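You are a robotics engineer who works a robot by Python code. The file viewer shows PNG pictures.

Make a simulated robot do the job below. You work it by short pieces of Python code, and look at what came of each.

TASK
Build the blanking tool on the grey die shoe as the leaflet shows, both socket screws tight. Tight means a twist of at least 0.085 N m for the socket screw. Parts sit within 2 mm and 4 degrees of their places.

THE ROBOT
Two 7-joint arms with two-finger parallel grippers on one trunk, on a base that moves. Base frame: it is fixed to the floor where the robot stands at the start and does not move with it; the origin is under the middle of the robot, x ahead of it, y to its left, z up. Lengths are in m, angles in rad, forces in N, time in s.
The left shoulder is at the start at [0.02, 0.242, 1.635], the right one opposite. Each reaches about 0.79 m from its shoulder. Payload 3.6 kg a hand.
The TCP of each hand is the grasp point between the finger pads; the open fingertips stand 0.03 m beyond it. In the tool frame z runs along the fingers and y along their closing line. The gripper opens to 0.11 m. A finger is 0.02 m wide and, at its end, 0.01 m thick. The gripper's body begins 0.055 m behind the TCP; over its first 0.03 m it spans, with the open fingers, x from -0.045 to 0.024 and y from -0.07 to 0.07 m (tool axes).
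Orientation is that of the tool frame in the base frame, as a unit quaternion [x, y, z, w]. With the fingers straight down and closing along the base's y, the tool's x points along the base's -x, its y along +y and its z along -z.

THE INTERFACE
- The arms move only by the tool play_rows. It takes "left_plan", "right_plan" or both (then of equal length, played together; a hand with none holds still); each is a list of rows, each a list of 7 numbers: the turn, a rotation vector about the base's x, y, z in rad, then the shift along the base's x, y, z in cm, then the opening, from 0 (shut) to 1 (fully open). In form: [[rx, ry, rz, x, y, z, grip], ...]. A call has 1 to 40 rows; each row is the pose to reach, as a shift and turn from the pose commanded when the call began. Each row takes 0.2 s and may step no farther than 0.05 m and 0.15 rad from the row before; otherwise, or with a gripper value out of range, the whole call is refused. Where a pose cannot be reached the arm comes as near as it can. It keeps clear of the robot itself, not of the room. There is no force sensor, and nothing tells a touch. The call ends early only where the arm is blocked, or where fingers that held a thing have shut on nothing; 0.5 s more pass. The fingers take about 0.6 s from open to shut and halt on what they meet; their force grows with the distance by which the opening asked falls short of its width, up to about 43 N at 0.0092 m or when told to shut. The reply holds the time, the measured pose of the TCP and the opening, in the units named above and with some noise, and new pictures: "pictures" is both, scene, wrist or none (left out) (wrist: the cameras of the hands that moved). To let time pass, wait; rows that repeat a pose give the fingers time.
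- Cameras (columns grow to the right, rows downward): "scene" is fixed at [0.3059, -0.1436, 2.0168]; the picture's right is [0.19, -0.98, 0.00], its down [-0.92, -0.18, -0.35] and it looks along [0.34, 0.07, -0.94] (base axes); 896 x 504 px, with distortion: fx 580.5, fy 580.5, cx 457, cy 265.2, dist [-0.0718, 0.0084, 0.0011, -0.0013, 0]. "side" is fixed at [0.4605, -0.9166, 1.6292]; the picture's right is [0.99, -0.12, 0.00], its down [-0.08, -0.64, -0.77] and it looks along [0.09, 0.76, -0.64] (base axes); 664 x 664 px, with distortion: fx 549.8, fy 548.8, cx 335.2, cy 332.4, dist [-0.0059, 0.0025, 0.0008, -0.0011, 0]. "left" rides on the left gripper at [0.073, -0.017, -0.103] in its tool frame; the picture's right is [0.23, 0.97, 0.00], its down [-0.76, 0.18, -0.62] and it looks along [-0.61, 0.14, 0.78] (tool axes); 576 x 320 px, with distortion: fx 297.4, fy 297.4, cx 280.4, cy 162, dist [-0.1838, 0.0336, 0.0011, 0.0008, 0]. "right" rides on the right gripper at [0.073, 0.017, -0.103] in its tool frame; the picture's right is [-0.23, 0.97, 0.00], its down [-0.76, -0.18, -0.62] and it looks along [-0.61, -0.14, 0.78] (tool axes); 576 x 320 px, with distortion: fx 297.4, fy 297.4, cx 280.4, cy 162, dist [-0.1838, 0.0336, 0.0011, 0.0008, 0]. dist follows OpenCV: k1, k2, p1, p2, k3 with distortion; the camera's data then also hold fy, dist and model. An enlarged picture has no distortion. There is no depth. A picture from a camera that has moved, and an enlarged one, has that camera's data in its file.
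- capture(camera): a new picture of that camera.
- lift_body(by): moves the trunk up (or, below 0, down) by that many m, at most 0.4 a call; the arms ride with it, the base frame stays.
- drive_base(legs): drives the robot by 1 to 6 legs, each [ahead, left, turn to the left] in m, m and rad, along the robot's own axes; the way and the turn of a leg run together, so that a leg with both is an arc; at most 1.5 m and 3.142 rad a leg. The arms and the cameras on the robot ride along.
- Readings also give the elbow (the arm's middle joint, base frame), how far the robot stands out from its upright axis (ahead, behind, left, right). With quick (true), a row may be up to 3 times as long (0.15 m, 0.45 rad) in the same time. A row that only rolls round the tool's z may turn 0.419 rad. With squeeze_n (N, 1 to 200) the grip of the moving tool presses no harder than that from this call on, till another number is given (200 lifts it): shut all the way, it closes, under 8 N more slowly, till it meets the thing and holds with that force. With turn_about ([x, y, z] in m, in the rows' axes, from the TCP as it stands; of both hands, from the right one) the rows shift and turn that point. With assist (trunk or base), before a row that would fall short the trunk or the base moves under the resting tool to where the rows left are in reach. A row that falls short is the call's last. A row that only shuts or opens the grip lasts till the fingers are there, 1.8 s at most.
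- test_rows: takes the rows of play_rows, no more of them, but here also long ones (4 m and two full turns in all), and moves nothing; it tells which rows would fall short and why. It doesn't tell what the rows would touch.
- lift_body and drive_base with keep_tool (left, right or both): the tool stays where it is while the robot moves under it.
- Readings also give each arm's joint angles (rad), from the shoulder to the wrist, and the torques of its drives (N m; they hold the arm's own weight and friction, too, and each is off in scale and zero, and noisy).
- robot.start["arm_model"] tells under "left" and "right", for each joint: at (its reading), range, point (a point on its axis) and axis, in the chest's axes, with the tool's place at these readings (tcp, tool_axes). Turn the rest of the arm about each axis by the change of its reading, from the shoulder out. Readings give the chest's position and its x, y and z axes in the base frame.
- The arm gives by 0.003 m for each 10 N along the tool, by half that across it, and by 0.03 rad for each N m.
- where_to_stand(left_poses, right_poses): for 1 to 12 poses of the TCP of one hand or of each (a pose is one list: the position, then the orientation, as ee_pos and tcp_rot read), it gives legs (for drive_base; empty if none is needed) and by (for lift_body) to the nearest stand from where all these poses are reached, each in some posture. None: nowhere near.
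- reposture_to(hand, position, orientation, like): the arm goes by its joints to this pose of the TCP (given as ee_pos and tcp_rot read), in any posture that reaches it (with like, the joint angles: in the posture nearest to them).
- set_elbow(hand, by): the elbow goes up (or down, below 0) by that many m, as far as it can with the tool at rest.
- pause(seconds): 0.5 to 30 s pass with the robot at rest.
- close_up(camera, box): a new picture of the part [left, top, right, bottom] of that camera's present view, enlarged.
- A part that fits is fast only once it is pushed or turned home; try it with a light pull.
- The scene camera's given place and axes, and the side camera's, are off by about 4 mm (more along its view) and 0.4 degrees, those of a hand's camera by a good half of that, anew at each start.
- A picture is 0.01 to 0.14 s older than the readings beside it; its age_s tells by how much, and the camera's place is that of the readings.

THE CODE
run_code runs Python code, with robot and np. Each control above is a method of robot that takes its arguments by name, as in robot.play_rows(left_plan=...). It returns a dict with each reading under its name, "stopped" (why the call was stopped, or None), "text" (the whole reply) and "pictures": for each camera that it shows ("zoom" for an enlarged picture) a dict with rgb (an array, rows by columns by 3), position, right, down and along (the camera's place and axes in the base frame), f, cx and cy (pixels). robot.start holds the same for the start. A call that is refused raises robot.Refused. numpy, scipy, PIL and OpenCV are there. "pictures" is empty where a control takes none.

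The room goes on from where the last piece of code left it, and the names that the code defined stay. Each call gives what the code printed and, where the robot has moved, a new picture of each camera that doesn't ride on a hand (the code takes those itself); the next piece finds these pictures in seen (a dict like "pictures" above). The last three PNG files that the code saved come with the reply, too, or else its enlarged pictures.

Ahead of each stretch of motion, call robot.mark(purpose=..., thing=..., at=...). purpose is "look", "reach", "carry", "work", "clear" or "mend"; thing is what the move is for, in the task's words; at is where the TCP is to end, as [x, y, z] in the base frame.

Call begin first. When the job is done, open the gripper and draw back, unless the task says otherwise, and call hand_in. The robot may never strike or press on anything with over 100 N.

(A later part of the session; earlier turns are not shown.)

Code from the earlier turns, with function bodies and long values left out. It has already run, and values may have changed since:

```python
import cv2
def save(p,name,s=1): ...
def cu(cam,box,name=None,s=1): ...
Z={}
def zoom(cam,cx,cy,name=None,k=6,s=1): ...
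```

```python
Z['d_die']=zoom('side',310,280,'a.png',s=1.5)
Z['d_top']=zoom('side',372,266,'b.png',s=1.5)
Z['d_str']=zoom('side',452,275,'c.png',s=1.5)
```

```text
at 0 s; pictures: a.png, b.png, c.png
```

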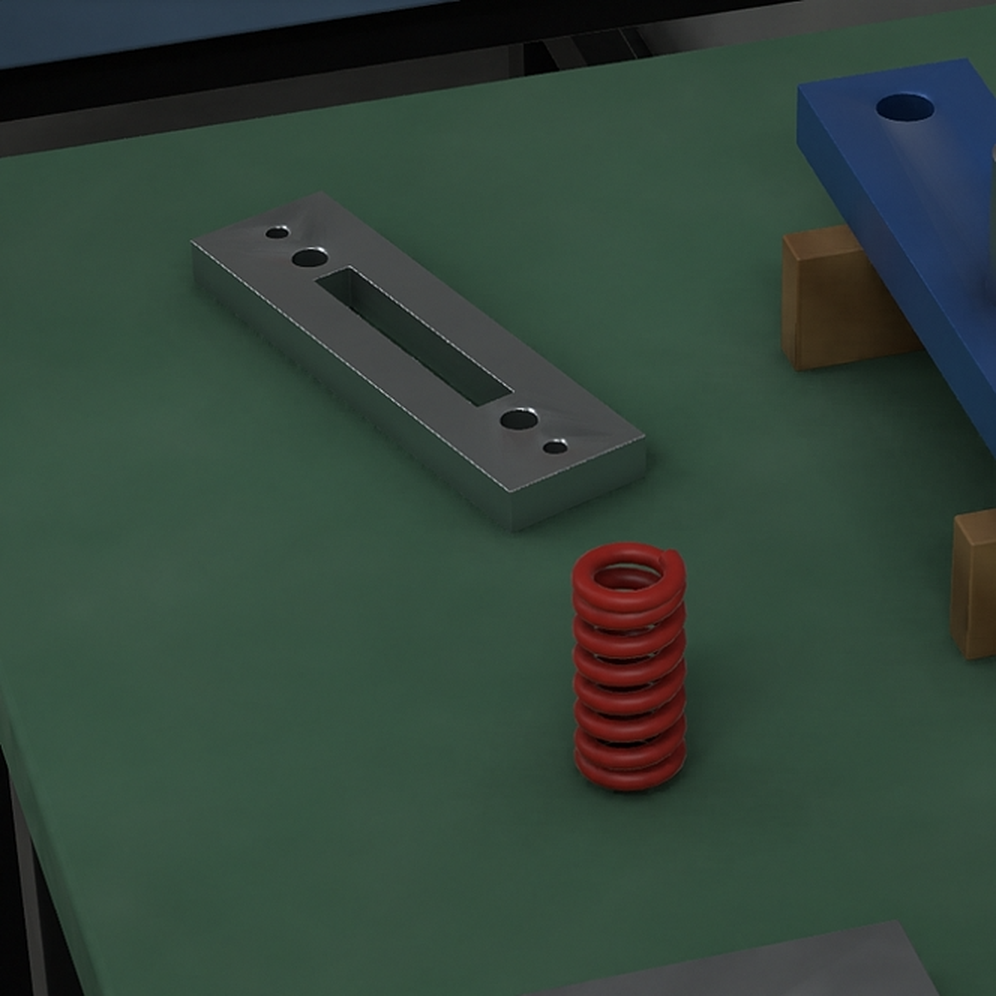

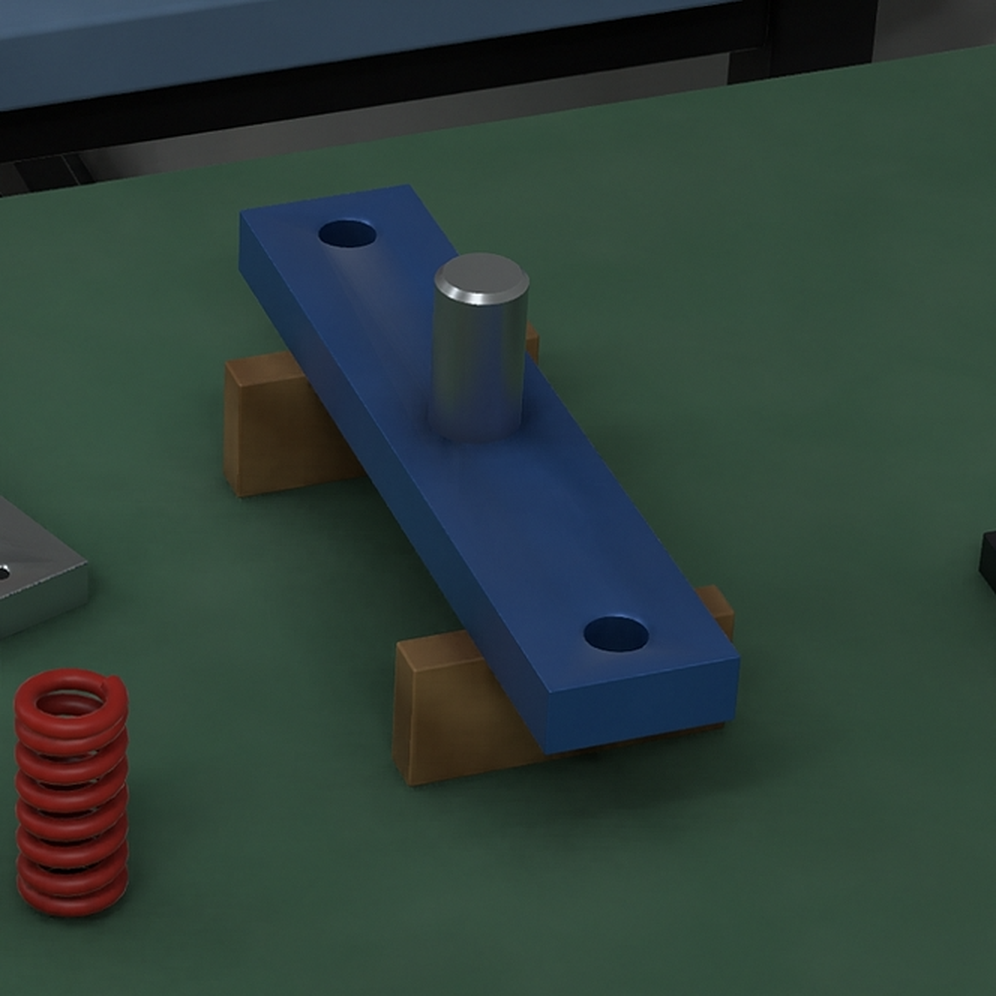

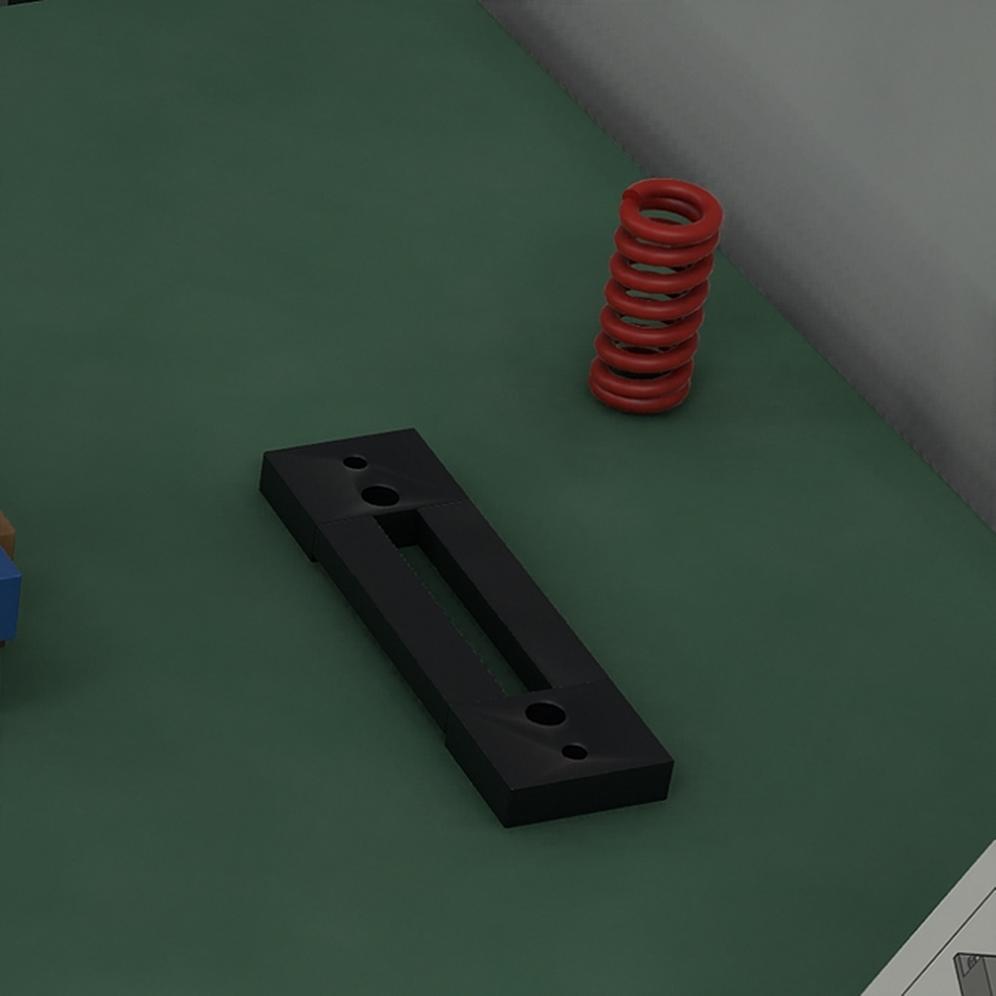

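```python
from scipy.spatial.transform import Rotation as Rot
from scipy.optimize import least_squares
np.set_printoptions(precision=4,suppress=True,linewidth=160)
OBS=[]  # (picname, pointname, u, v)
def add(pic,s=1.5,**kw):
    for k,(u,v) in kw.items(): OBS.append((pic,k,(u+.5)/s-.5,(v+.5)/s-.5))
add('s_rack',pil1=(631,76),pil2=(889,79),dow1=(567,410),dow2=(814,412.5),scr1=(564,601),scr2=(811,603.5),rk_fl=(380,130),rk_nl=(430,708),rk_nr=(908,710),rkb_nr=(871,732))
add('d_rack',pil1=(696,76.5),pil2=(845,305),dow1=(390,371),dow2=(518.5,604),scr1=(197.5,469),scr2=(315.5,707),rk_nl=(48,451),rk_nr=(270,920),rk_fr=(924,721),rkb_nr=(258,982))
add('s_key',key5=(660,493),kb1_fl=(507,279),kb1_fr=(565,280),kb1_nl=(535,584),kb1_nr=(595,584),kb2_fl=(792,281),kb2_fr=(851,282),kb2_nl=(827,586),kb2_nr=(887,587),scr1=(480,33),scr2=(725,36),rk_nl=(348,139),rk_nr=(821,141))
add('d_key',key5=(317.5,479),kb1_fl=(529,279),kb1_fr=(557,343),kb1_nl=(155,385),kb1_nr=(179,451),kb2_fl=(674,613),kb2_fr=(705,685),kb2_nl=(280,731),kb2_nr=(306,806),scr1=(786,61),scr2=(921.5,331),rk_nl=(616,41),rk_nr=(869,572),kb2b_nr=(305,845),kb1b_nr=(179,491))
add('s_shoe',hP1=(249.5,367),hS1=(392.5,368),hD1=(462,368.5),hD2=(888.5,371.5),hS2=(958.5,372),hP2=(1101.5,373),sh_fl=(107,168),sh_fr=(1238,177),sh_nl=(98,568),sh_nr=(1260,577))
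add('d_shoe',hP1=(345.5,146),hS1=(383,223),hD1=(402,262),hD2=(526.5,519),hS2=(548.5,565),hP2=(596,662.5),sh_fl=(466,39),sh_fr=(832,719),sh_nl=(150,104),sh_nr=(457,813))
add('s_die',dS1=(108,483.5),dD1=(182,459.5),dD2=(624.5,314),dS2=(695.5,290.5),d_fl=(40,408),d_fr=(717,186),d_nl=(82,593),d_nr=(765,366),spA=(1210,311))
add('d_die',dS1=(277,232),dD1=(309.5,257),dD2=(518.5,418.5),dS2=(555,446),d_fl=(322,192),d_fr=(645,436),d_nl=(191,241),d_nr=(511,491),spA=(629,572))
add('s_top',tP1=(214,331),tP2=(1112.5,337),tsh=(623,257),t_fl=(140,226),t_fr=(1203,234),t_nl=(114,433),t_nr=(1193,440),tb_nr=(1200,470),tk2_nr=(1003,546),tk1_nr=(383,542),tk2b_nr=(1027,597),tk1b_nr=(423,592))
add('d_top',tP1=(347.5,233),tP2=(616.5,633),tsh=(482,273),t_fl=(410,184),t_fr=(740,657),t_nl=(240,211),t_nr=(550,692),tb_nr=(547,755),tk2_nr=(414,671),tk1_nr=(241,386),tk2b_nr=(411,786),tk1b_nr=(239,497))
add('s_str',sS1=(457,576),sD1=(524,579),sD2=(939.5,593.5),sS2=(1007.5,595.5),s_fl=(423,495),s_fr=(1056,516),s_nl=(406,657),s_nr=(1046,680),sb_nr=(1047,700),spB=(354,116))
add('d_str',sS1=(355,462),sD1=(380,495),sD2=(545.5,713),sS2=(574.5,751),s_fl=(414,428),s_fr=(674,762),s_nl=(264,453),s_nr=(510,791),sb_nr=(506,827),spB=(671,206))
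def camof(name):
    return {'s':'scene','d':'side','l':'left','r':'right'}[name[0]]
CORR={c:np.zeros(6) for c in ['scene','side','left','right']}
def camRT(p,cam,corr=None):
    R=np.array([p['right'],p['down'],p['along']],float).T
    U,_,Vt=np.linalg.svd(R);R=U@Vt
    c=(CORR if corr is None else corr)[cam]
    return R@Rot.from_rotvec(c[:3]).as_matrix(), np.array(p['position'])+R@c[3:]
def ray(p,cam,u,v,corr=None):
    R,t=camRT(p,cam,corr); d=R@np.array([(u-p['cx'])/p['f'],(v-p['cy'])/p['f'],1]); return t,d/np.linalg.norm(d)
def proj(p,cam,X,corr=None):
    R,t=camRT(p,cam,corr); q=(np.asarray(X)-t)@R
    return np.stack([q[...,0]/q[...,2]*p['f']+p['cx'],q[...,1]/q[...,2]*p['f']+p['cy']],-1)
def tri(rays):
    A=np.zeros((3,3));b=np.zeros(3)
    for t,d in rays:
        M=np.eye(3)-np.outer(d,d);A+=M;b+=M@t
    X=np.linalg.solve(A,b)
    return X,max(np.linalg.norm(np.cross(X-t,d)) for t,d in rays)
def onz(p,cam,u,v,z,s=1):
    t,d=ray(p,cam,(u+.5)/s-.5,(v+.5)/s-.5); return t+d*(z-t[2])/d[2]
P={}
for n in dict.fromkeys(o[1] for o in OBS):
    os_=[o for o in OBS if o[1]==n]
    if len({o[0][0] for o in os_})<2: continue
    X,e=tri([ray(Z[o[0]],camof(o[0]),o[2],o[3]) for o in os_]); P[n]=X; print(n,X,round(e*1000,1))
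```

```text
pil1 [ 0.7337 -0.4     0.9852] 1.3
pil2 [ 0.744  -0.4548  0.9848] 1.3
dow1 [ 0.6798 -0.4101  0.9156] 1.2
dow2 [ 0.6901 -0.4647  0.9152] 1.3
scr1 [ 0.6407 -0.4172  0.8998] 1.3
scr2 [ 0.651  -0.4719  0.8992] 1.4
rk_nl [ 0.6164 -0.3949  0.8786] 1.4
rk_nr [ 0.6371 -0.5017  0.8776] 1.5
rkb_nr [ 0.6371 -0.5011  0.8542] 1.5
key5 [ 0.5501 -0.4725  0.8747] 0.8
kb1_fl [ 0.5933 -0.4358  0.8698] 1.0
kb1_fr [ 0.5957 -0.4488  0.8697] 1.1
kb1_nl [ 0.5257 -0.4482  0.8691] 0.8
kb1_nr [ 0.5282 -0.4613  0.8694] 0.7
kb2_fl [ 0.6057 -0.5001  0.8686] 1.0
kb2_fr [ 0.608  -0.5133  0.8688] 1.1
kb2_nl [ 0.538  -0.5126  0.8683] 0.8
kb2_nr [ 0.5403 -0.5258  0.8684] 0.8
hP1 [ 0.5644 -0.0727  0.8913] 0.6
hS1 [ 0.571  -0.1065  0.8907] 0.7
hD1 [ 0.5742 -0.123   0.8903] 0.7
hD2 [ 0.5936 -0.2242  0.8893] 0.8
hS2 [ 0.5967 -0.2408  0.8891] 0.8
hP2 [ 0.6033 -0.2747  0.8886] 0.9
sh_fl [ 0.6062 -0.0287  0.8916] 0.6
sh_fr [ 0.6581 -0.3008  0.8896] 1.0
sh_nl [ 0.5096 -0.047   0.8912] 0.4
sh_nr [ 0.5615 -0.3185  0.8887] 0.9
dS1 [0.477  0.3178 0.8787] 0.1
dD1 [0.4855 0.3033 0.8786] 0.1
dD2 [0.5377 0.2154 0.8772] 0.4
dS2 [0.5463 0.2011 0.877 ] 0.5
d_fl [0.4909 0.3385 0.8786] 0.3
d_fr [0.5711 0.2032 0.8769] 0.5
d_nl [0.4522 0.3156 0.8788] 0.1
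d_nr [0.5324 0.1807 0.8772] 0.6
spA [0.5539 0.0755 0.9229] 0.6
tP1 [0.6548 0.2946 0.9207] 0.8
tP2 [0.6938 0.0941 0.918 ] 1.0
tsh [0.6745 0.1938 0.9653] 0.7
t_fl [0.6763 0.3187 0.9213] 1.0
t_fr [0.7224 0.0797 0.9183] 1.1
t_nl [0.6262 0.309  0.9216] 0.6
t_nr [0.6726 0.0701 0.9185] 0.8
tb_nr [0.6727 0.0707 0.8987] 1.1
tk2_nr [0.6455 0.1105 0.8991] 0.7
tk1_nr [0.6187 0.2492 0.9009] 0.8
tk2b_nr [0.6456 0.1102 0.8626] 1.0
tk1b_nr [0.6187 0.2492 0.8645] 0.6
sS1 [0.8414 0.1844 0.8743] 0.9
sD1 [0.844  0.168  0.8741] 1.0
sD2 [0.8605 0.0667 0.8731] 1.2
sS2 [0.8632 0.0501 0.873 ] 1.2
s_fl [0.8616 0.1982 0.8748] 1.2
s_fr [0.8872 0.0431 0.8726] 1.2
s_nl [0.8173 0.1909 0.8748] 1.0
s_nr [0.8424 0.0359 0.8728] 1.1
sb_nr [0.8429 0.0364 0.8608] 1.3
spB [0.936  0.2266 0.9235] 1.3
at 0 s; pictures: none, as the robot has not moved
```

```python
r=robot.capture(camera='left'); print(r['text']); pl=r['pictures']['left']; save(pl,'a.png',2)
r=robot.capture(camera='right'); pr=r['pictures']['right']; save(pr,'b.png',2)
print({k:(v if k!='rgb' else v.shape) for k,v in pr.items()})
print(r.keys())
```

```text
taken
{'position': array([ 0.1637, -0.5072,  1.2701]), 'right': array([0.2287, 0.9735, 0.001 ]), 'down': array([ 0.7616, -0.1795,  0.6227]), 'along': array([ 0.6064, -0.1417, -0.7824]), 'f': 297.4, 'cx': 280.4, 'cy': 162.0, 'fy': 297.4, 'dist': array([-0.1838,  0.0336,  0.0011,  0.0008,  0.    ]), 'model': 'radial', 'age_s': 0.119, 'rgb': (320, 576, 3)}
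dict_keys(['stopped', 'text', 'taken', 'pictures'])
at 0 s; pictures: a.png, b.png
```

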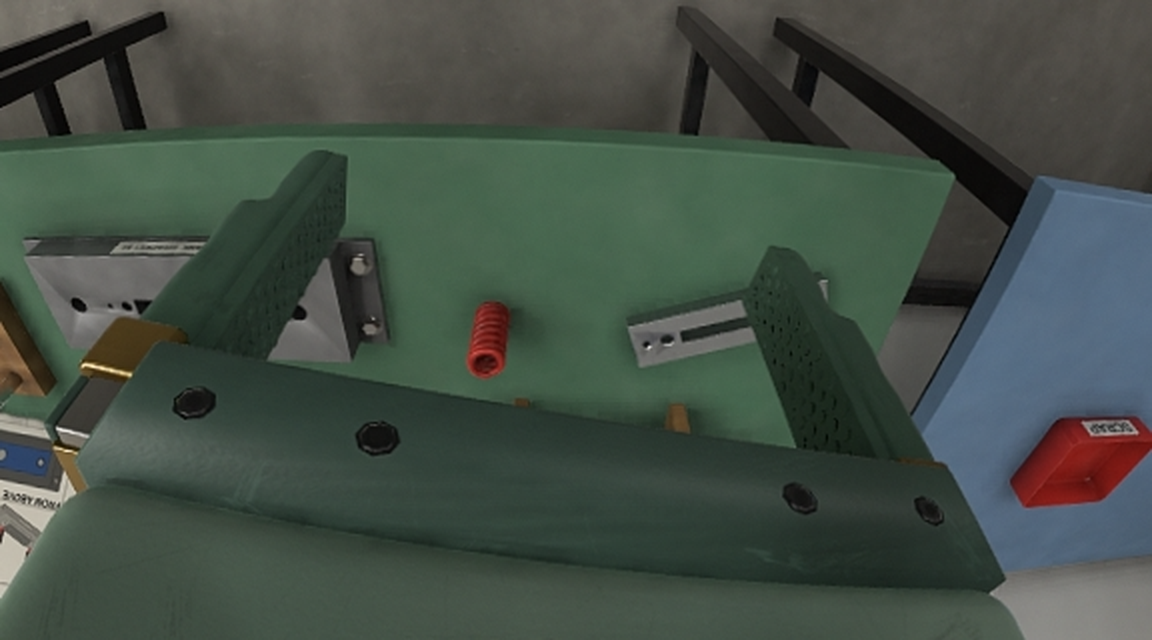

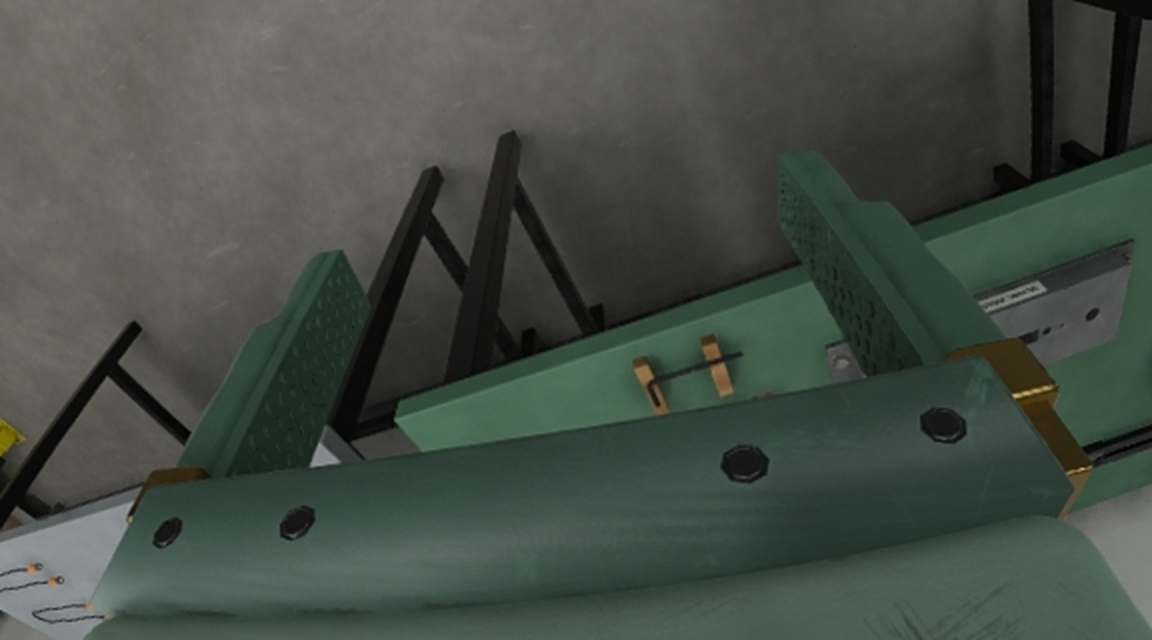

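```python
R0=Rot.from_quat([0,1,0,0])
def Q(psi): return (Rot.from_rotvec([0,0,psi])*R0)
def pose(p,psi): return [float(x) for x in p]+[float(x) for x in Q(psi).as_quat()]
A=0.19
Lp=[pose([0.512,0.26,0.89],0.535-np.pi/2),pose([0.852,0.117,0.89],0.16-np.pi/2),pose([0.584,-0.174,0.92],A-np.pi/2),pose([0.584,-0.174,1.08],A-np.pi/2),pose([0.674,0.194,0.93],A-np.pi/2),pose([0.554,0.076,0.93],-0.5),pose([0.936,0.227,0.93],-0.5),pose([0.603,-0.275,1.07],-0.5),pose([0.603,-0.275,0.96],-0.5)]
Rp=[pose([0.68,-0.41,0.925],A),pose([0.744,-0.455,0.98],A),pose([0.744,-0.455,1.06],A),pose([0.564,-0.073,1.06],A),pose([0.564,-0.073,0.98],A),pose([0.574,-0.123,0.93],A),pose([0.597,-0.24,0.945],A),pose([0.55,-0.47,0.89],A+np.pi/2)]
for L_,R_ in [(Lp,Rp),(Lp[:6]+Lp[7:],Rp),([Lp[0]]+Lp[2:6]+Lp[7:],Rp)]:
    r=robot.where_to_stand(left_poses=L_,right_poses=R_); print(r['text'])
print(robot.where_to_stand(right_poses=Rp)['text'])
print(robot.where_to_stand(left_poses=Lp)['text'])
```

```text
legs: None
by: None
legs: [[0.15, -0.15, 0.0]]
by: -0.6
legs: [[0.15, -0.15, 0.0]]
by: -0.6
legs: [[0.225, -0.075, 0.0]]
by: -0.4
legs: [[0.3, 0.0, 0.0], [0.0, 0.0, -0.524]]
by: -0.3
at 0 s; pictures: scene, side
```

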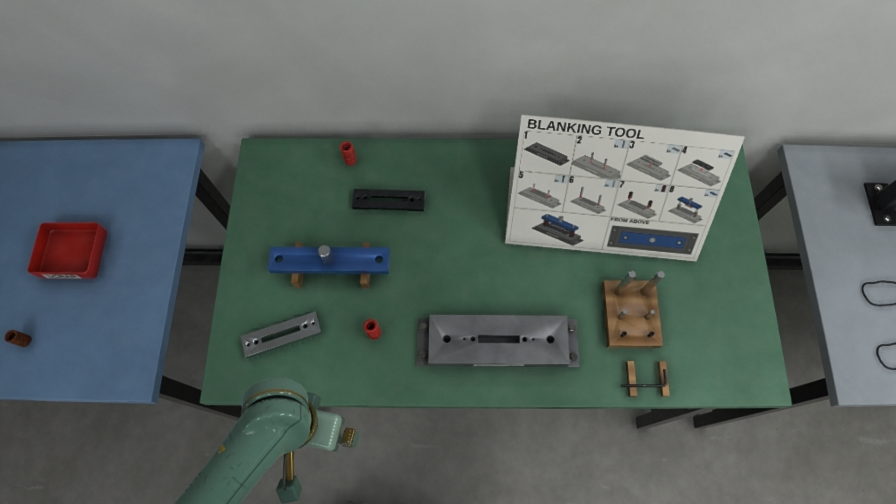

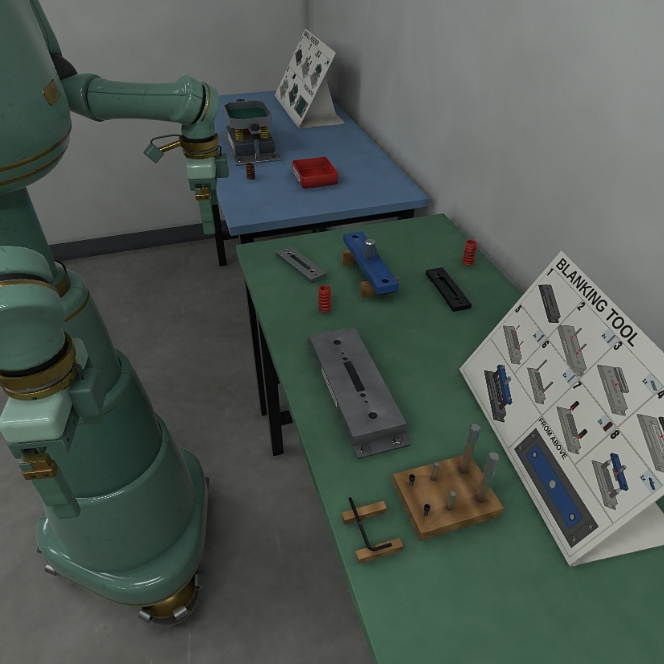

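```python
def undist(p,u,v):
    if 'dist' not in p: return u,v
    K=np.array([[p['f'],0,p['cx']],[0,p['fy'],p['cy']],[0,0,1]])
    q=cv2.undistortPoints(np.array([[[u,v]]],float),K,np.array(p['dist']))[0,0]
    return q[0]*p['f']+p['cx'],q[1]*p['f']+p['cy']
ps=robot.start['pictures']['scene']; pd=robot.start['pictures']['side']
O=np.array([0.584,-0.174,0]); e1=np.array([np.cos(A),np.sin(A),0]); e2=np.array([-np.sin(A),np.cos(A),0]); ez=np.array([0,0,1.])
def tf(X): d=X-O; return np.array([d@e1,d@e2,d[2]])
for uv in [(200,404),(791,405),(242,138),(500,406)]:
    X=onz(ps,'scene',*undist(ps,*uv),0.858); print('table',X,tf(X))
for a,b in [((521,115),(561,251)),((505,243),(459,370)),((696,261),(569,565))]:
    X,e=tri([ray(ps,'scene',*undist(ps,*a)),ray(pd,'side',*undist(pd,*b))]); print('leaflet',X,tf(X),e)
# silhouette distance from robot axis
for uv in [(45,10),(72,130),(60,170),(28,192),(48,255),(85,275),(112,350),(135,385),(160,420),(185,460),(205,500)]:
    t,d=ray(pd,'side',*undist(pd,*uv)); s=-(t[:2]@d[:2])/(d[:2]@d[:2]); X=t+s*d; print(uv,X,np.linalg.norm(X[:2]))
cu('side',[0,0,330,330],'a.png',1.3)
cu('side',[0,230,330,560],'b.png',1.3)
```

```text
table [0.3458 0.3841 0.858 ] [-0.1285  0.593   0.858 ]
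table [ 0.5676 -0.777   0.858 ] [-0.13  -0.589  0.858]
table [0.9497 0.4982 0.858 ] [0.4861 0.591  0.858 ]
table [ 0.4592 -0.1997  0.858 ] [-0.1274 -0.0017  0.858 ]
leaflet [ 0.9509 -0.1383  1.1197] [ 0.367  -0.0342  1.1197] 0.0017194098398912276
leaflet [ 0.8018 -0.1523  0.8611] [ 0.218  -0.0198  0.8611] 0.0003201176345871166
leaflet [ 0.8423 -0.5664  0.8599] [ 0.1795 -0.4341  0.8599] 0.0012310370799051523
(45, 10) [0.147  0.0478 1.4764] 0.15457381503375078
(72, 130) [0.1341 0.0455 1.3017] 0.14161825559959126
(60, 170) [0.0972 0.037  1.2375] 0.10405931997543003
(28, 192) [0.0403 0.0181 1.209 ] 0.04421326590189508
(48, 255) [0.034  0.0156 1.0844] 0.03742127790341182
(85, 275) [0.0801 0.0321 1.025 ] 0.086287987688095
(112, 350) [0.0814 0.0325 0.8273] 0.08769408944192897
(135, 385) [0.1029 0.0385 0.7099] 0.10983720848176734
(160, 420) [0.1323 0.0451 0.5751] 0.1397477797468274
(185, 460) [0.1634 0.0502 0.4008] 0.17095475949929928
(205, 500) [0.1871 0.0528 0.2013] 0.19440813859342837
at 0 s; pictures: a.png, b.png
```

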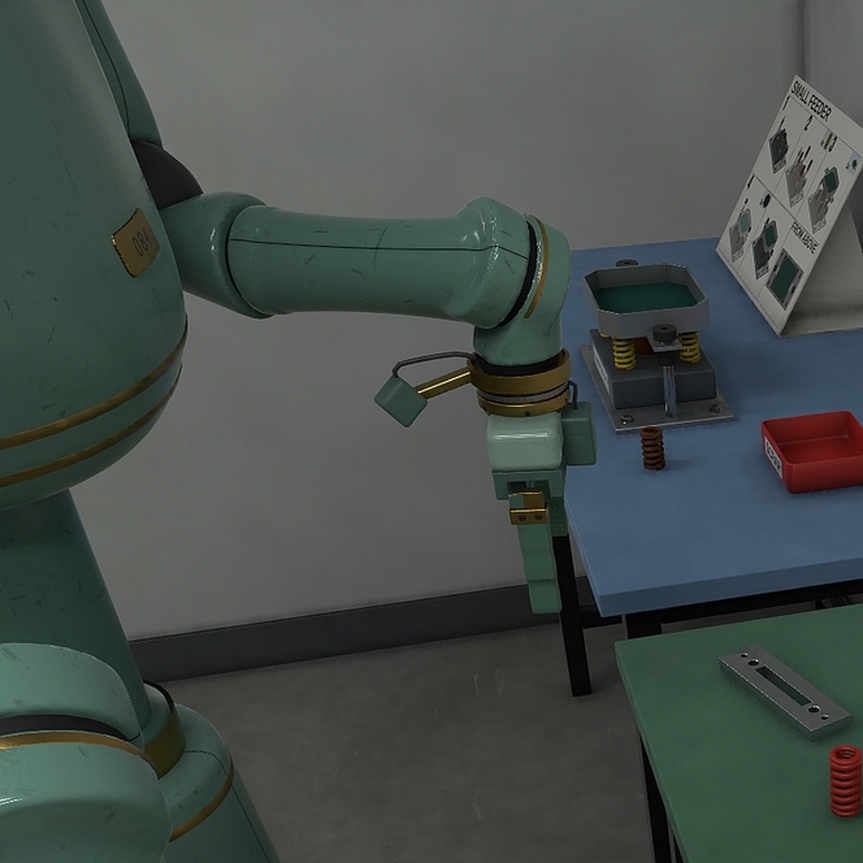

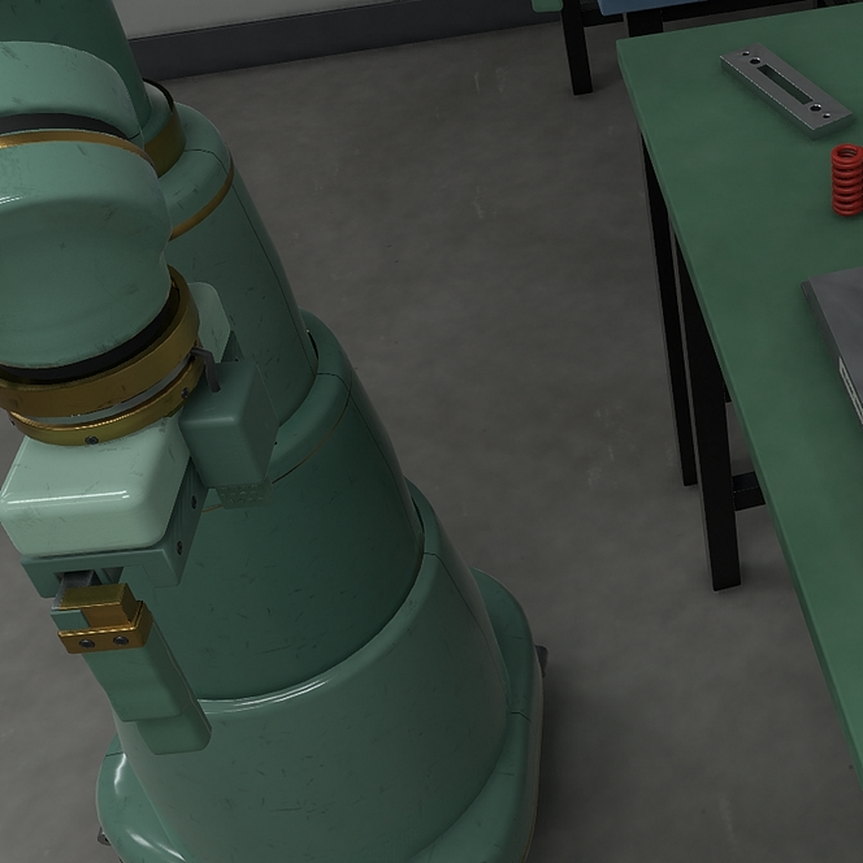

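```python
AM=robot.start['arm_model']
def fk(hand,q):
    m=AM[hand]; R=np.eye(3); t=np.zeros(3); pts=[]
    for i in range(7):
        p=np.array(m['point'][i]); a=np.array(m['axis'][i]); a=a/np.linalg.norm(a)
        pts.append(R@p+t)
        Ri=cv2.Rodrigues(a*(q[i]-m['at'][i]))[0]
        t=t+R@(p-Ri@p); R=R@Ri
    return R@np.array(m['tcp'])+t, R@np.array(m['tool_axes']).T, np.array(pts)
def ik(hand,pos,rot,stand,q0=None):
    x,y,h,z=stand; Rc=Rot.from_rotvec([0,0,h]).as_matrix()
    pt=Rc.T@(np.array(pos)-[x,y,z]); Rt=Rc.T@rot.as_matrix()
    rg=np.array(AM[hand]['range']); 
    if q0 is None: q0=np.array([0.6,0.6,0,1.3,1.2,-1.8,0.5])
    def f(q):
        p,R,_=fk(hand,q)
        return np.r_[(p-pt)*10,cv2.Rodrigues(R@Rt.T)[0].ravel()*2,0.01*(q-q0)]
    s=least_squares(f,np.clip(q0,rg[:,0]+.06,rg[:,1]-.06),bounds=(rg[:,0]+.05,rg[:,1]-.05),max_nfev=60)
    p,R,pts=fk(hand,s.x)
    return s.x,np.linalg.norm(p-pt),Rc@pts[3]+[x,y,z]
def stand_of(depth,left,h,z): X=O+e1*depth+e2*left; return (X[0],X[1],h,z)
for st in [stand_of(-0.32,0.03,-0.25,1.335)]:
    print(st)
    for hand,PP in [('left',Lp),('right',Rp)]:
        for ps_ in PP:
            q,e,el=ik(hand,ps_[:3],Rot.from_quat(ps_[3:]),st); print(hand,ps_[:3],q.round(2),round(e,4),tf(el))
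    for tilt in [0.4,0.6,0.8]:
        rot=Rot.from_rotvec([0,0,0.3])*Rot.from_rotvec([0,-tilt,0])*R0
        q,e,el=ik('left',[0.93,0.225,0.915],rot,st); print(tilt,q.round(2),e,tf(el))
```

```text
(np.float64(0.2640928779131784), np.float64(-0.20497471933896208), -0.25, 1.335)
left [0.512, 0.26, 0.89] [-0.14  1.71 -1.1   1.95  1.1  -0.46  0.02] 0.0 [-0.0519  0.5167  1.3518]
left [0.852, 0.117, 0.89] [ 0.69  0.53 -0.3   0.79  1.13 -1.73 -0.8 ] 0.0 [0.041  0.2929 1.1407]
left [0.584, -0.174, 0.92] [ 0.27  0.34 -0.81  1.95  1.35 -2.38  0.68] 0.0 [-0.0733  0.2737  1.0501]
left [0.584, -0.174, 1.08] [ 1.06  0.58 -1.27  2.22  2.07 -2.31  1.25] 0.0 [0.0852 0.2694 1.2067]
left [0.674, 0.194, 0.93] [-0.2   0.87  0.12  1.75  1.5  -1.92 -0.45] 0.0 [-0.1055  0.4636  1.1359]
left [0.554, 0.076, 0.93] [-0.46  0.72  0.02  2.27  1.34 -2.06  0.88] 0.0 [-0.1814  0.4612  1.1134]
left [0.936, 0.227, 0.93] [ 1.06  0.57 -0.27  0.19  0.91 -1.38 -0.38] 0.0345 [0.0926 0.2814 1.2283]
left [0.603, -0.275, 1.07] [ 1.13  0.27 -1.34  1.87  1.99 -2.24  2.06] 0.0 [0.0792 0.1709 1.2091]
left [0.603, -0.275, 0.96] [ 0.48  0.06 -0.88  1.71  1.46 -2.55  1.76] 0.0 [-0.0542  0.1692  1.0667]
right [0.68, -0.41, 0.925] [ 0.55  0.04 -0.56  1.33  1.11 -2.23  0.9 ] 0.0 [-0.2371 -0.2716  1.0816]
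right [0.744, -0.455, 0.98] [ 0.8   0.03 -0.52  1.07  1.18 -2.23  0.79] 0.0 [-0.1834 -0.2954  1.137 ]
right [0.744, -0.455, 1.06] [ 0.91  0.08 -0.57  1.21  1.57 -2.57  1.13] 0.0 [-0.1721 -0.3176  1.164 ]
right [0.564, -0.073, 1.06] [ 1.23 -0.35 -1.57  1.42  1.85 -1.93  1.94] 0.0108 [-0.1067 -0.1882  1.2399]
right [0.564, -0.073, 0.98] [ 0.96 -0.35 -1.57  1.3   1.57 -1.91  1.81] 0.0102 [-0.1376 -0.1737  1.1737]
right [0.574, -0.123, 0.93] [ 0.5  -0.35 -1.13  1.25  1.09 -2.2   1.54] 0.0 [-0.215  -0.1402  1.0927]
right [0.597, -0.24, 0.945] [ 0.47 -0.1  -0.94  1.55  1.27 -2.44  1.51] 0.0 [-0.2414 -0.2121  1.0686]
right [0.55, -0.47, 0.89] [ 0.3   0.51 -0.75  1.82  1.28 -2.07 -0.54] 0.0 [-0.3675 -0.3638  1.0729]
0.4 [ 0.84  0.58 -0.22  0.43  0.81 -1.1   0.41] 4.243623245979343e-05 [0.0674 0.2992 1.1812]
0.6 [ 0.59  0.6  -0.12  0.79  0.68 -0.99  0.54] 1.140184639293046e-05 [0.0263 0.3266 1.1352]
0.8 [ 0.44  0.57 -0.03  0.93  0.46 -0.78  0.59] 8.873565780505137e-06 [-0.0022  0.3331  1.1096]
at 0 s; pictures: none, as the robot has not moved
```

```python
import time
t0=time.time()
tests=[('left',p[:3],Rot.from_quat(p[3:])) for p in Lp[:6]]+[('right',p[:3],Rot.from_quat(p[3:])) for p in Rp[:7]]
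rotB=Rot.from_rotvec([0,0,0.3])*Rot.from_rotvec([0,-0.6,0])*R0
tests.append(('left',[0.93,0.225,0.915],rotB))
for dep,lf,h,z in [(-0.32,0.10,-0.15,1.335),(-0.32,0.10,-0.05,1.30),(-0.32,0.08,-0.1,1.30),(-0.32,0.12,-0.2,1.30),(-0.33,0.1,-0.15,1.30)]:
    st=stand_of(dep,lf,h,z); print(dep,lf,np.round(st,3))
    out=[]
    for hand,p,rot in tests:
        q,e,el=ik(hand,p,rot,st); out.append((round(e*1000),round(q[1],2),round(q[3],2)))
    print(' '.join('%d/%.2f/%.2f'%o for o in out))
print(time.time()-t0)
```

```text
-0.32 0.1 [ 0.251 -0.136 -0.15   1.335]
0/1.46/2.04 0/0.22/0.29 0/0.03/1.65 0/0.25/1.91 0/0.76/1.72 0/0.72/2.18 0/0.20/1.39 0/0.19/1.11 0/0.32/1.24 0/-0.12/1.62 0/-0.27/1.50 0/-0.09/1.52 0/-0.01/1.72 0/0.39/0.59
-0.32 0.1 [ 0.251 -0.136 -0.05   1.3  ]
0/0.78/2.08 4/0.12/0.19 0/-0.02/1.64 0/0.15/1.84 0/0.70/1.70 0/0.76/2.19 0/0.43/1.59 0/0.40/1.33 0/0.62/1.42 0/-0.02/1.73 0/-0.05/1.65 0/0.03/1.68 0/0.37/1.88 0/0.29/0.46
-0.32 0.08 [ 0.255 -0.156 -0.1    1.3  ]
0/1.58/2.08 0/0.25/0.48 0/0.11/1.76 0/0.27/1.95 0/0.79/1.74 0/0.85/2.25 0/0.32/1.56 0/0.28/1.30 0/0.52/1.38 0/-0.13/1.63 0/-0.17/1.55 0/-0.07/1.59 0/0.27/1.82 0/0.39/0.66
-0.32 0.12 [ 0.247 -0.117 -0.2    1.3  ]
0/1.62/2.18 0/0.34/0.74 0/0.07/1.70 0/0.25/1.90 0/0.85/1.84 0/0.84/2.29 0/0.19/1.38 0/0.15/1.04 0/0.29/1.14 0/-0.11/1.65 0/-0.14/1.57 0/-0.06/1.59 0/0.23/1.75 0/0.45/0.89
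-0.33 0.1 [ 0.241 -0.138 -0.15   1.3  ]
0/1.58/2.11 0/0.26/0.46 0/0.08/1.71 0/0.26/1.90 0/0.80/1.75 0/0.84/2.24 0/0.21/1.42 0/0.18/1.11 0/0.36/1.21 0/-0.13/1.60 0/-0.18/1.52 0/-0.08/1.55 0/0.22/1.75 0/0.41/0.67
2.8940913677215576
at 0 s; pictures: none, as the robot has not moved
```

```python
for i in range(4):
    p=robot.capture(camera='left')['pictures']['left']; print(p['position'],p['along'],p['right'])
Z['l0_die']=zoom('left',345,165,'a.png',s=2)
Z['l0_sh2']=zoom('left',50,145,'b.png',s=2)
Z['r0_sh1']=zoom('right',528,148,'c.png',s=2)
for k in ['l0_die','l0_sh2','r0_sh1']: p=Z[k]; print(p['position'],p['along'],p['f'],p['cx'],p['cy'])
r=robot.test_rows(left_plan=[[0,0,0,0,0,0,1]]); print(r['text'],r.keys())
```

```text
[0.2636 0.0682 1.2306] [ 0.6048  0.1425 -0.7835] [-0.2293  0.9733  0.0002]
[0.2636 0.0682 1.2306] [ 0.6048  0.1425 -0.7835] [-0.2293  0.9733  0.0002]
[0.2636 0.0682 1.2306] [ 0.6048  0.1425 -0.7835] [-0.2293  0.9733  0.0002]
[0.2636 0.0682 1.2306] [ 0.6048  0.1425 -0.7835] [-0.2293  0.9733  0.0002]
[0.2636 0.0682 1.2306] [ 0.6048  0.1425 -0.7835] 1726.2 -96.3 142.1
[0.2636 0.0682 1.2306] [ 0.6048  0.1425 -0.7835] 1161.8 1347.0 244.5
[ 0.1637 -0.5072  1.2701] [ 0.6064 -0.1417 -0.7824] 1120.4 -824.7 228.9
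every row is in reach dict_keys(['stopped', 'text', 'every row is in reach', 'pictures'])
at 0 s; pictures: scene, side, a.png, b.png, c.png
```

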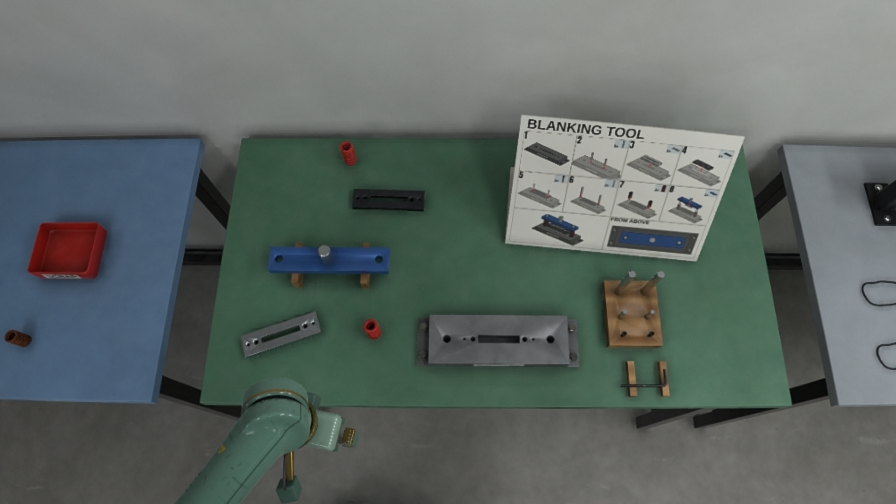

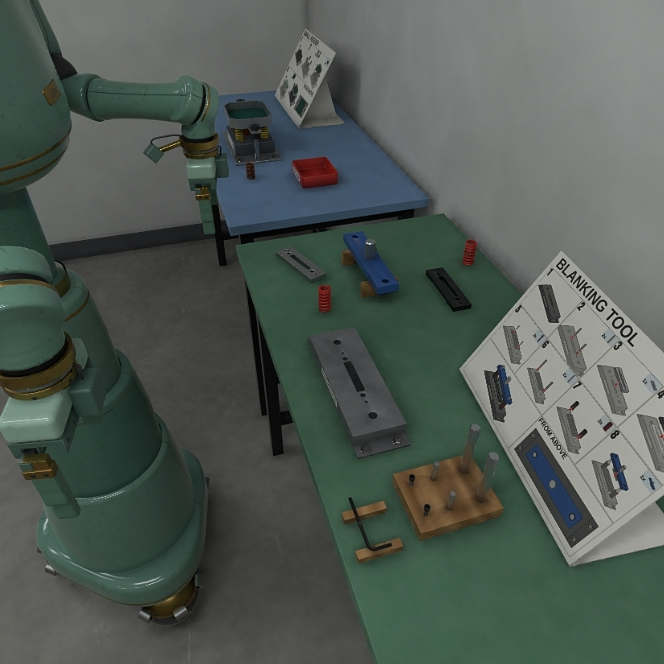

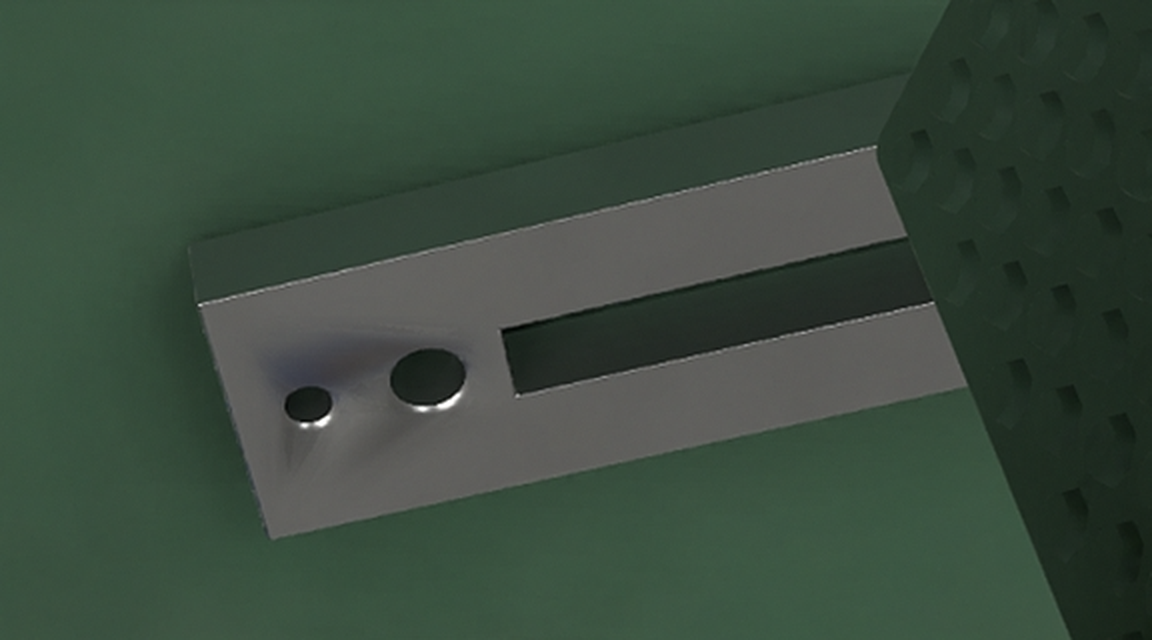

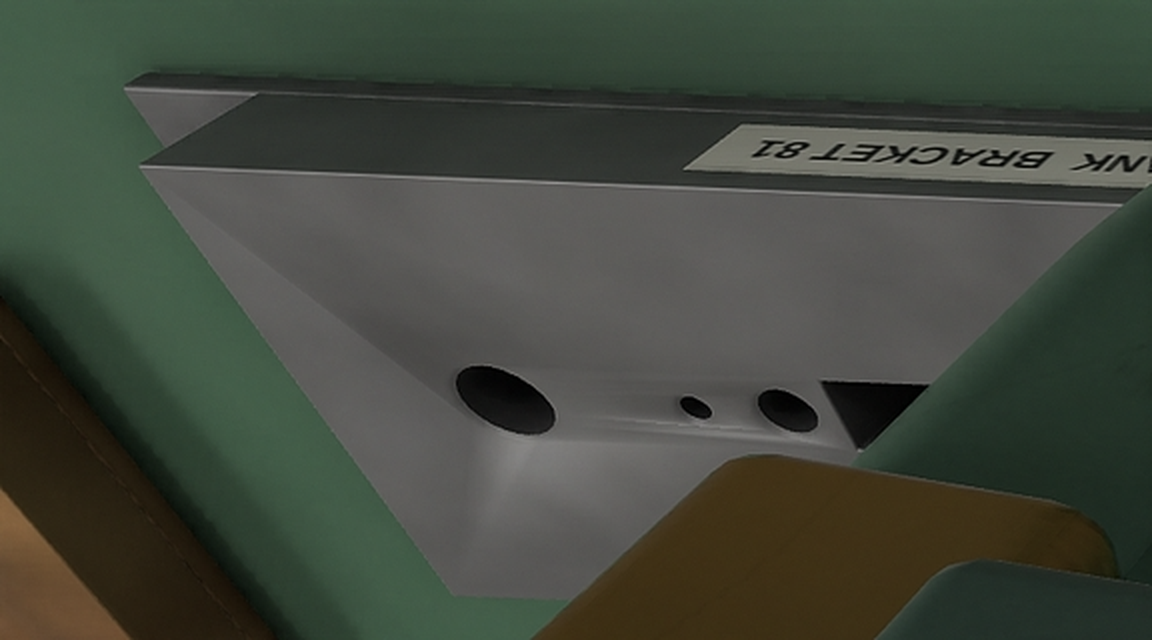

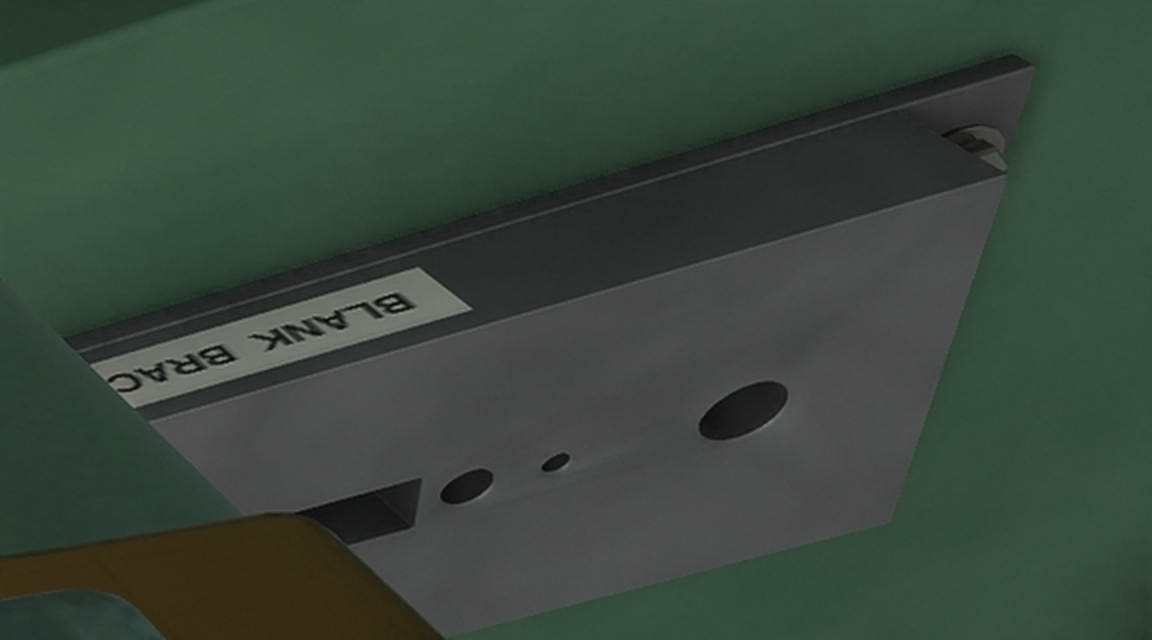

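```python
add('l0_die',2,dS2=(308.5,405),dD2=(428,378),d_nr=(199,304),d_fr=(271,540))
add('l0_sh2',2,hP2=(506,400),hS2=(696,407.5),hD2=(788,410.5),sh_nr=(140,166),sh_fr=(452,595))
add('r0_sh1',2,hP1=(743,410),hS1=(555.5,462),hD1=(467,486.5),sh_nl=(1005,174),sh_fl=(892,520))
LEVEL={'shoe':['hP1','hS1','hD1','hD2','hS2','hP2','sh_fl','sh_fr','sh_nl','sh_nr'],
 'die':['dS1','dD1','dD2','dS2','d_fl','d_fr','d_nl','d_nr'],'top':['tP1','tP2','t_fl','t_fr','t_nl','t_nr'],
 'str':['sS1','sD1','sD2','sS2','s_fl','s_fr','s_nl','s_nr'],'table':['rkb_nr','tk2b_nr','tk1b_nr','sb_nr'],'sp':['spA','spB'],
 'kb':['kb1_fl','kb1_fr','kb1_nl','kb1_nr','kb2_fl','kb2_fr','kb2_nl','kb2_nr'],'pil':['pil1','pil2'],'dow':['dow1','dow2'],'scr':['scr1','scr2'],'rk':['rk_nl','rk_nr']}
from scipy.sparse import lil_matrix
def BA(verbose=True):
    global CORR
    names=[n for n in P]; idx={n:i for i,n in enumerate(names)}
    obs=[o for o in OBS if o[1] in idx]; cams=list(CORR)
    pics=list(dict.fromkeys(o[0] for o in obs))
    grp={pn:(np.array([idx[o[1]] for o in obs if o[0]==pn]),np.array([o[2:4] for o in obs if o[0]==pn])) for pn in pics}
    base={pn:camRT(Z[pn],camof(pn),{c:np.zeros(6) for c in cams}) for pn in pics}
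    def f(x,det=False):
        C=x[:24].reshape(4,6); X=x[24:].reshape(-1,3); res=[]; D={}
        Rc={c:cv2.Rodrigues(C[i,:3])[0] for i,c in enumerate(cams)}
        for pn in pics:
            c=camof(pn); R,t=base[pn]; p=Z[pn]; ii,uv=grp[pn]
            q=(X[ii]-(t+R@C[cams.index(c),3:]))@(R@Rc[c])
            e=q[:,:2]-(uv-[p['cx'],p['cy']])/p['f']*q[:,2:]
            sg=0.00025 if c in('scene','side') else 0.0001+0.0005*q[:,2:]
            res.append((e/sg).ravel()); D[pn]=e
        for k,l in LEVEL.items():
            z=X[[idx[n] for n in l],2]; res.append((z-z.mean())/(0.0004 if k in('table','sp') else 0.0002))
        for i,c in enumerate(cams):
            k=1 if c in('scene','side') else 0.55
            res.append(C[i]/(k*np.array([.006,.006,.006,.004,.004,.007])))
        return D if det else np.concatenate(res)
    x0=np.r_[np.concatenate([CORR[c] for c in cams]),np.concatenate([P[n] for n in names])]
    s=least_squares(f,x0,loss='soft_l1',x_scale=0.001,max_nfev=25)
    for i,c in enumerate(cams): CORR[c]=s.x[6*i:6*i+6]
    for n,i in idx.items(): P[n]=s.x[24+3*i:27+3*i]
    cov=np.linalg.inv(s.jac.T@s.jac); sd=np.sqrt(np.diag(cov))
    if verbose:
        for i,c in enumerate(cams): print(c,(CORR[c]*1000).round(1),'+-',(sd[6*i:6*i+6]*1000).round(1))
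        print({k:round(float(np.sqrt((v**2).mean())*1000),2) for k,v in f(s.x,True).items()})
        print({k:round(float(np.mean([P[n][2] for n in l])),4) for k,l in LEVEL.items()})
        for n in ['hD1','hD2','dow1','dow2']: print(n,P[n],(sd[24+3*idx[n]:27+3*idx[n]]*1000).round(2))
BA()
```

```text
scene [ 1.4 -0.1 -1.6  0.4  0.8 -0.4] +- [1.9 2.2 2.5 2.9 2.8 4.5]
side [ 0.6  0.2 -0.6 -0.7  1.5  4.2] +- [1.3 2.3 2.  2.9 2.7 4.3]
left [-1.1 -3.6  1.4 -3.2  2.2 -7.4] +- [3.  4.  2.1 3.5 2.3 3.5]
right [-0.3  0.8  0.4  0.9  0.6 -1. ] +- [2.8 2.9 2.7 2.1 2.  3.1]
{'s_rack': 0.2, 'd_rack': 0.15, 's_key': 0.1, 'd_key': 0.12, 's_shoe': 0.21, 'd_shoe': 0.21, 's_die': 0.15, 'd_die': 0.28, 's_top': 0.16, 'd_top': 0.34, 's_str': 0.11, 'd_str': 0.22, 'l0_die': 0.12, 'l0_sh2': 0.2, 'r0_sh1': 0.11}
{'shoe': 0.89, 'die': 0.8769, 'top': 0.9188, 'str': 0.873, 'table': 0.8604, 'sp': 0.9222, 'kb': 0.8705, 'pil': 0.9856, 'dow': 0.9164, 'scr': 0.9007, 'rk': 0.8795}
hD1 [ 0.5744 -0.1234  0.89  ] [3.05 2.77 4.08]
hD2 [ 0.5937 -0.2246  0.8898] [3.05 2.55 4.08]
dow1 [ 0.6797 -0.4101  0.9164] [3.32 2.52 3.98]
dow2 [ 0.6899 -0.4646  0.9164] [3.36 2.59 3.98]
at 0 s; pictures: none, as the robot has not moved
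```

```python
def show(r,hands=('left','right')):
    print('t',r['time'],'stopped:',r['stopped'])
    for h in hands:
        print(h,r[h+'_ee_pos'],r[h+'_tcp_rot'],'open',r[h+'_opening'],'\n   q',r[h+'_joint angles'],'tau',r[h+'_joint torques'],'elb',r[h+'_elbow'])
robot.mark(purpose='reach',thing='dowel pin',at=[0.680,-0.410,0.93])
r=robot.lift_body(by=-0.32,keep_tool='both'); print(r['text'])
```

```text
time: 0.7
left_ee_pos: [0.337, 0.0823, 1.1281]
left_tcp_rot: [0.0, 1.0, 0.0, 0.0]
left_opening: 0.1099
left_joint angles: [0.094, -0.072, -0.431, 1.531, 0.648, -2.019, 1.107]
left_joint torques: [9.02, -4.74, -0.56, 4.95, 0.0, -0.02, -0.17]
left_elbow: [0.0763, 0.2049, 1.3218]
left hand out of reach, approached as far as the arm can: row 1
right_ee_pos: [0.2372, -0.5261, 1.166]
right_tcp_rot: [0.0, 1.0, -0.001, -0.001]
right_opening: 0.11
right_joint angles: [-0.419, 0.817, 0.237, 1.651, 1.354, -1.655, 0.394]
right_joint torques: [3.74, 7.81, 6.01, 2.08, -0.19, 0.06, -0.08]
right_elbow: [-0.0408, -0.4751, 1.4275]
trunk travel left (down, up): [-0.745, 0.018]
robot x, y, heading: [0.0007, 0.004, -0.001]
stands out: [0.395, 0.272, 0.298, 0.595]
chest position: [0.0003, -0.0006, 1.6306]
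chest axes: [[1.0, 0.0, 0.0001], [0.0, 1.0, 0.0003], [-0.0001, -0.0003, 1.0]]
at 1 s; pictures: scene, side
```

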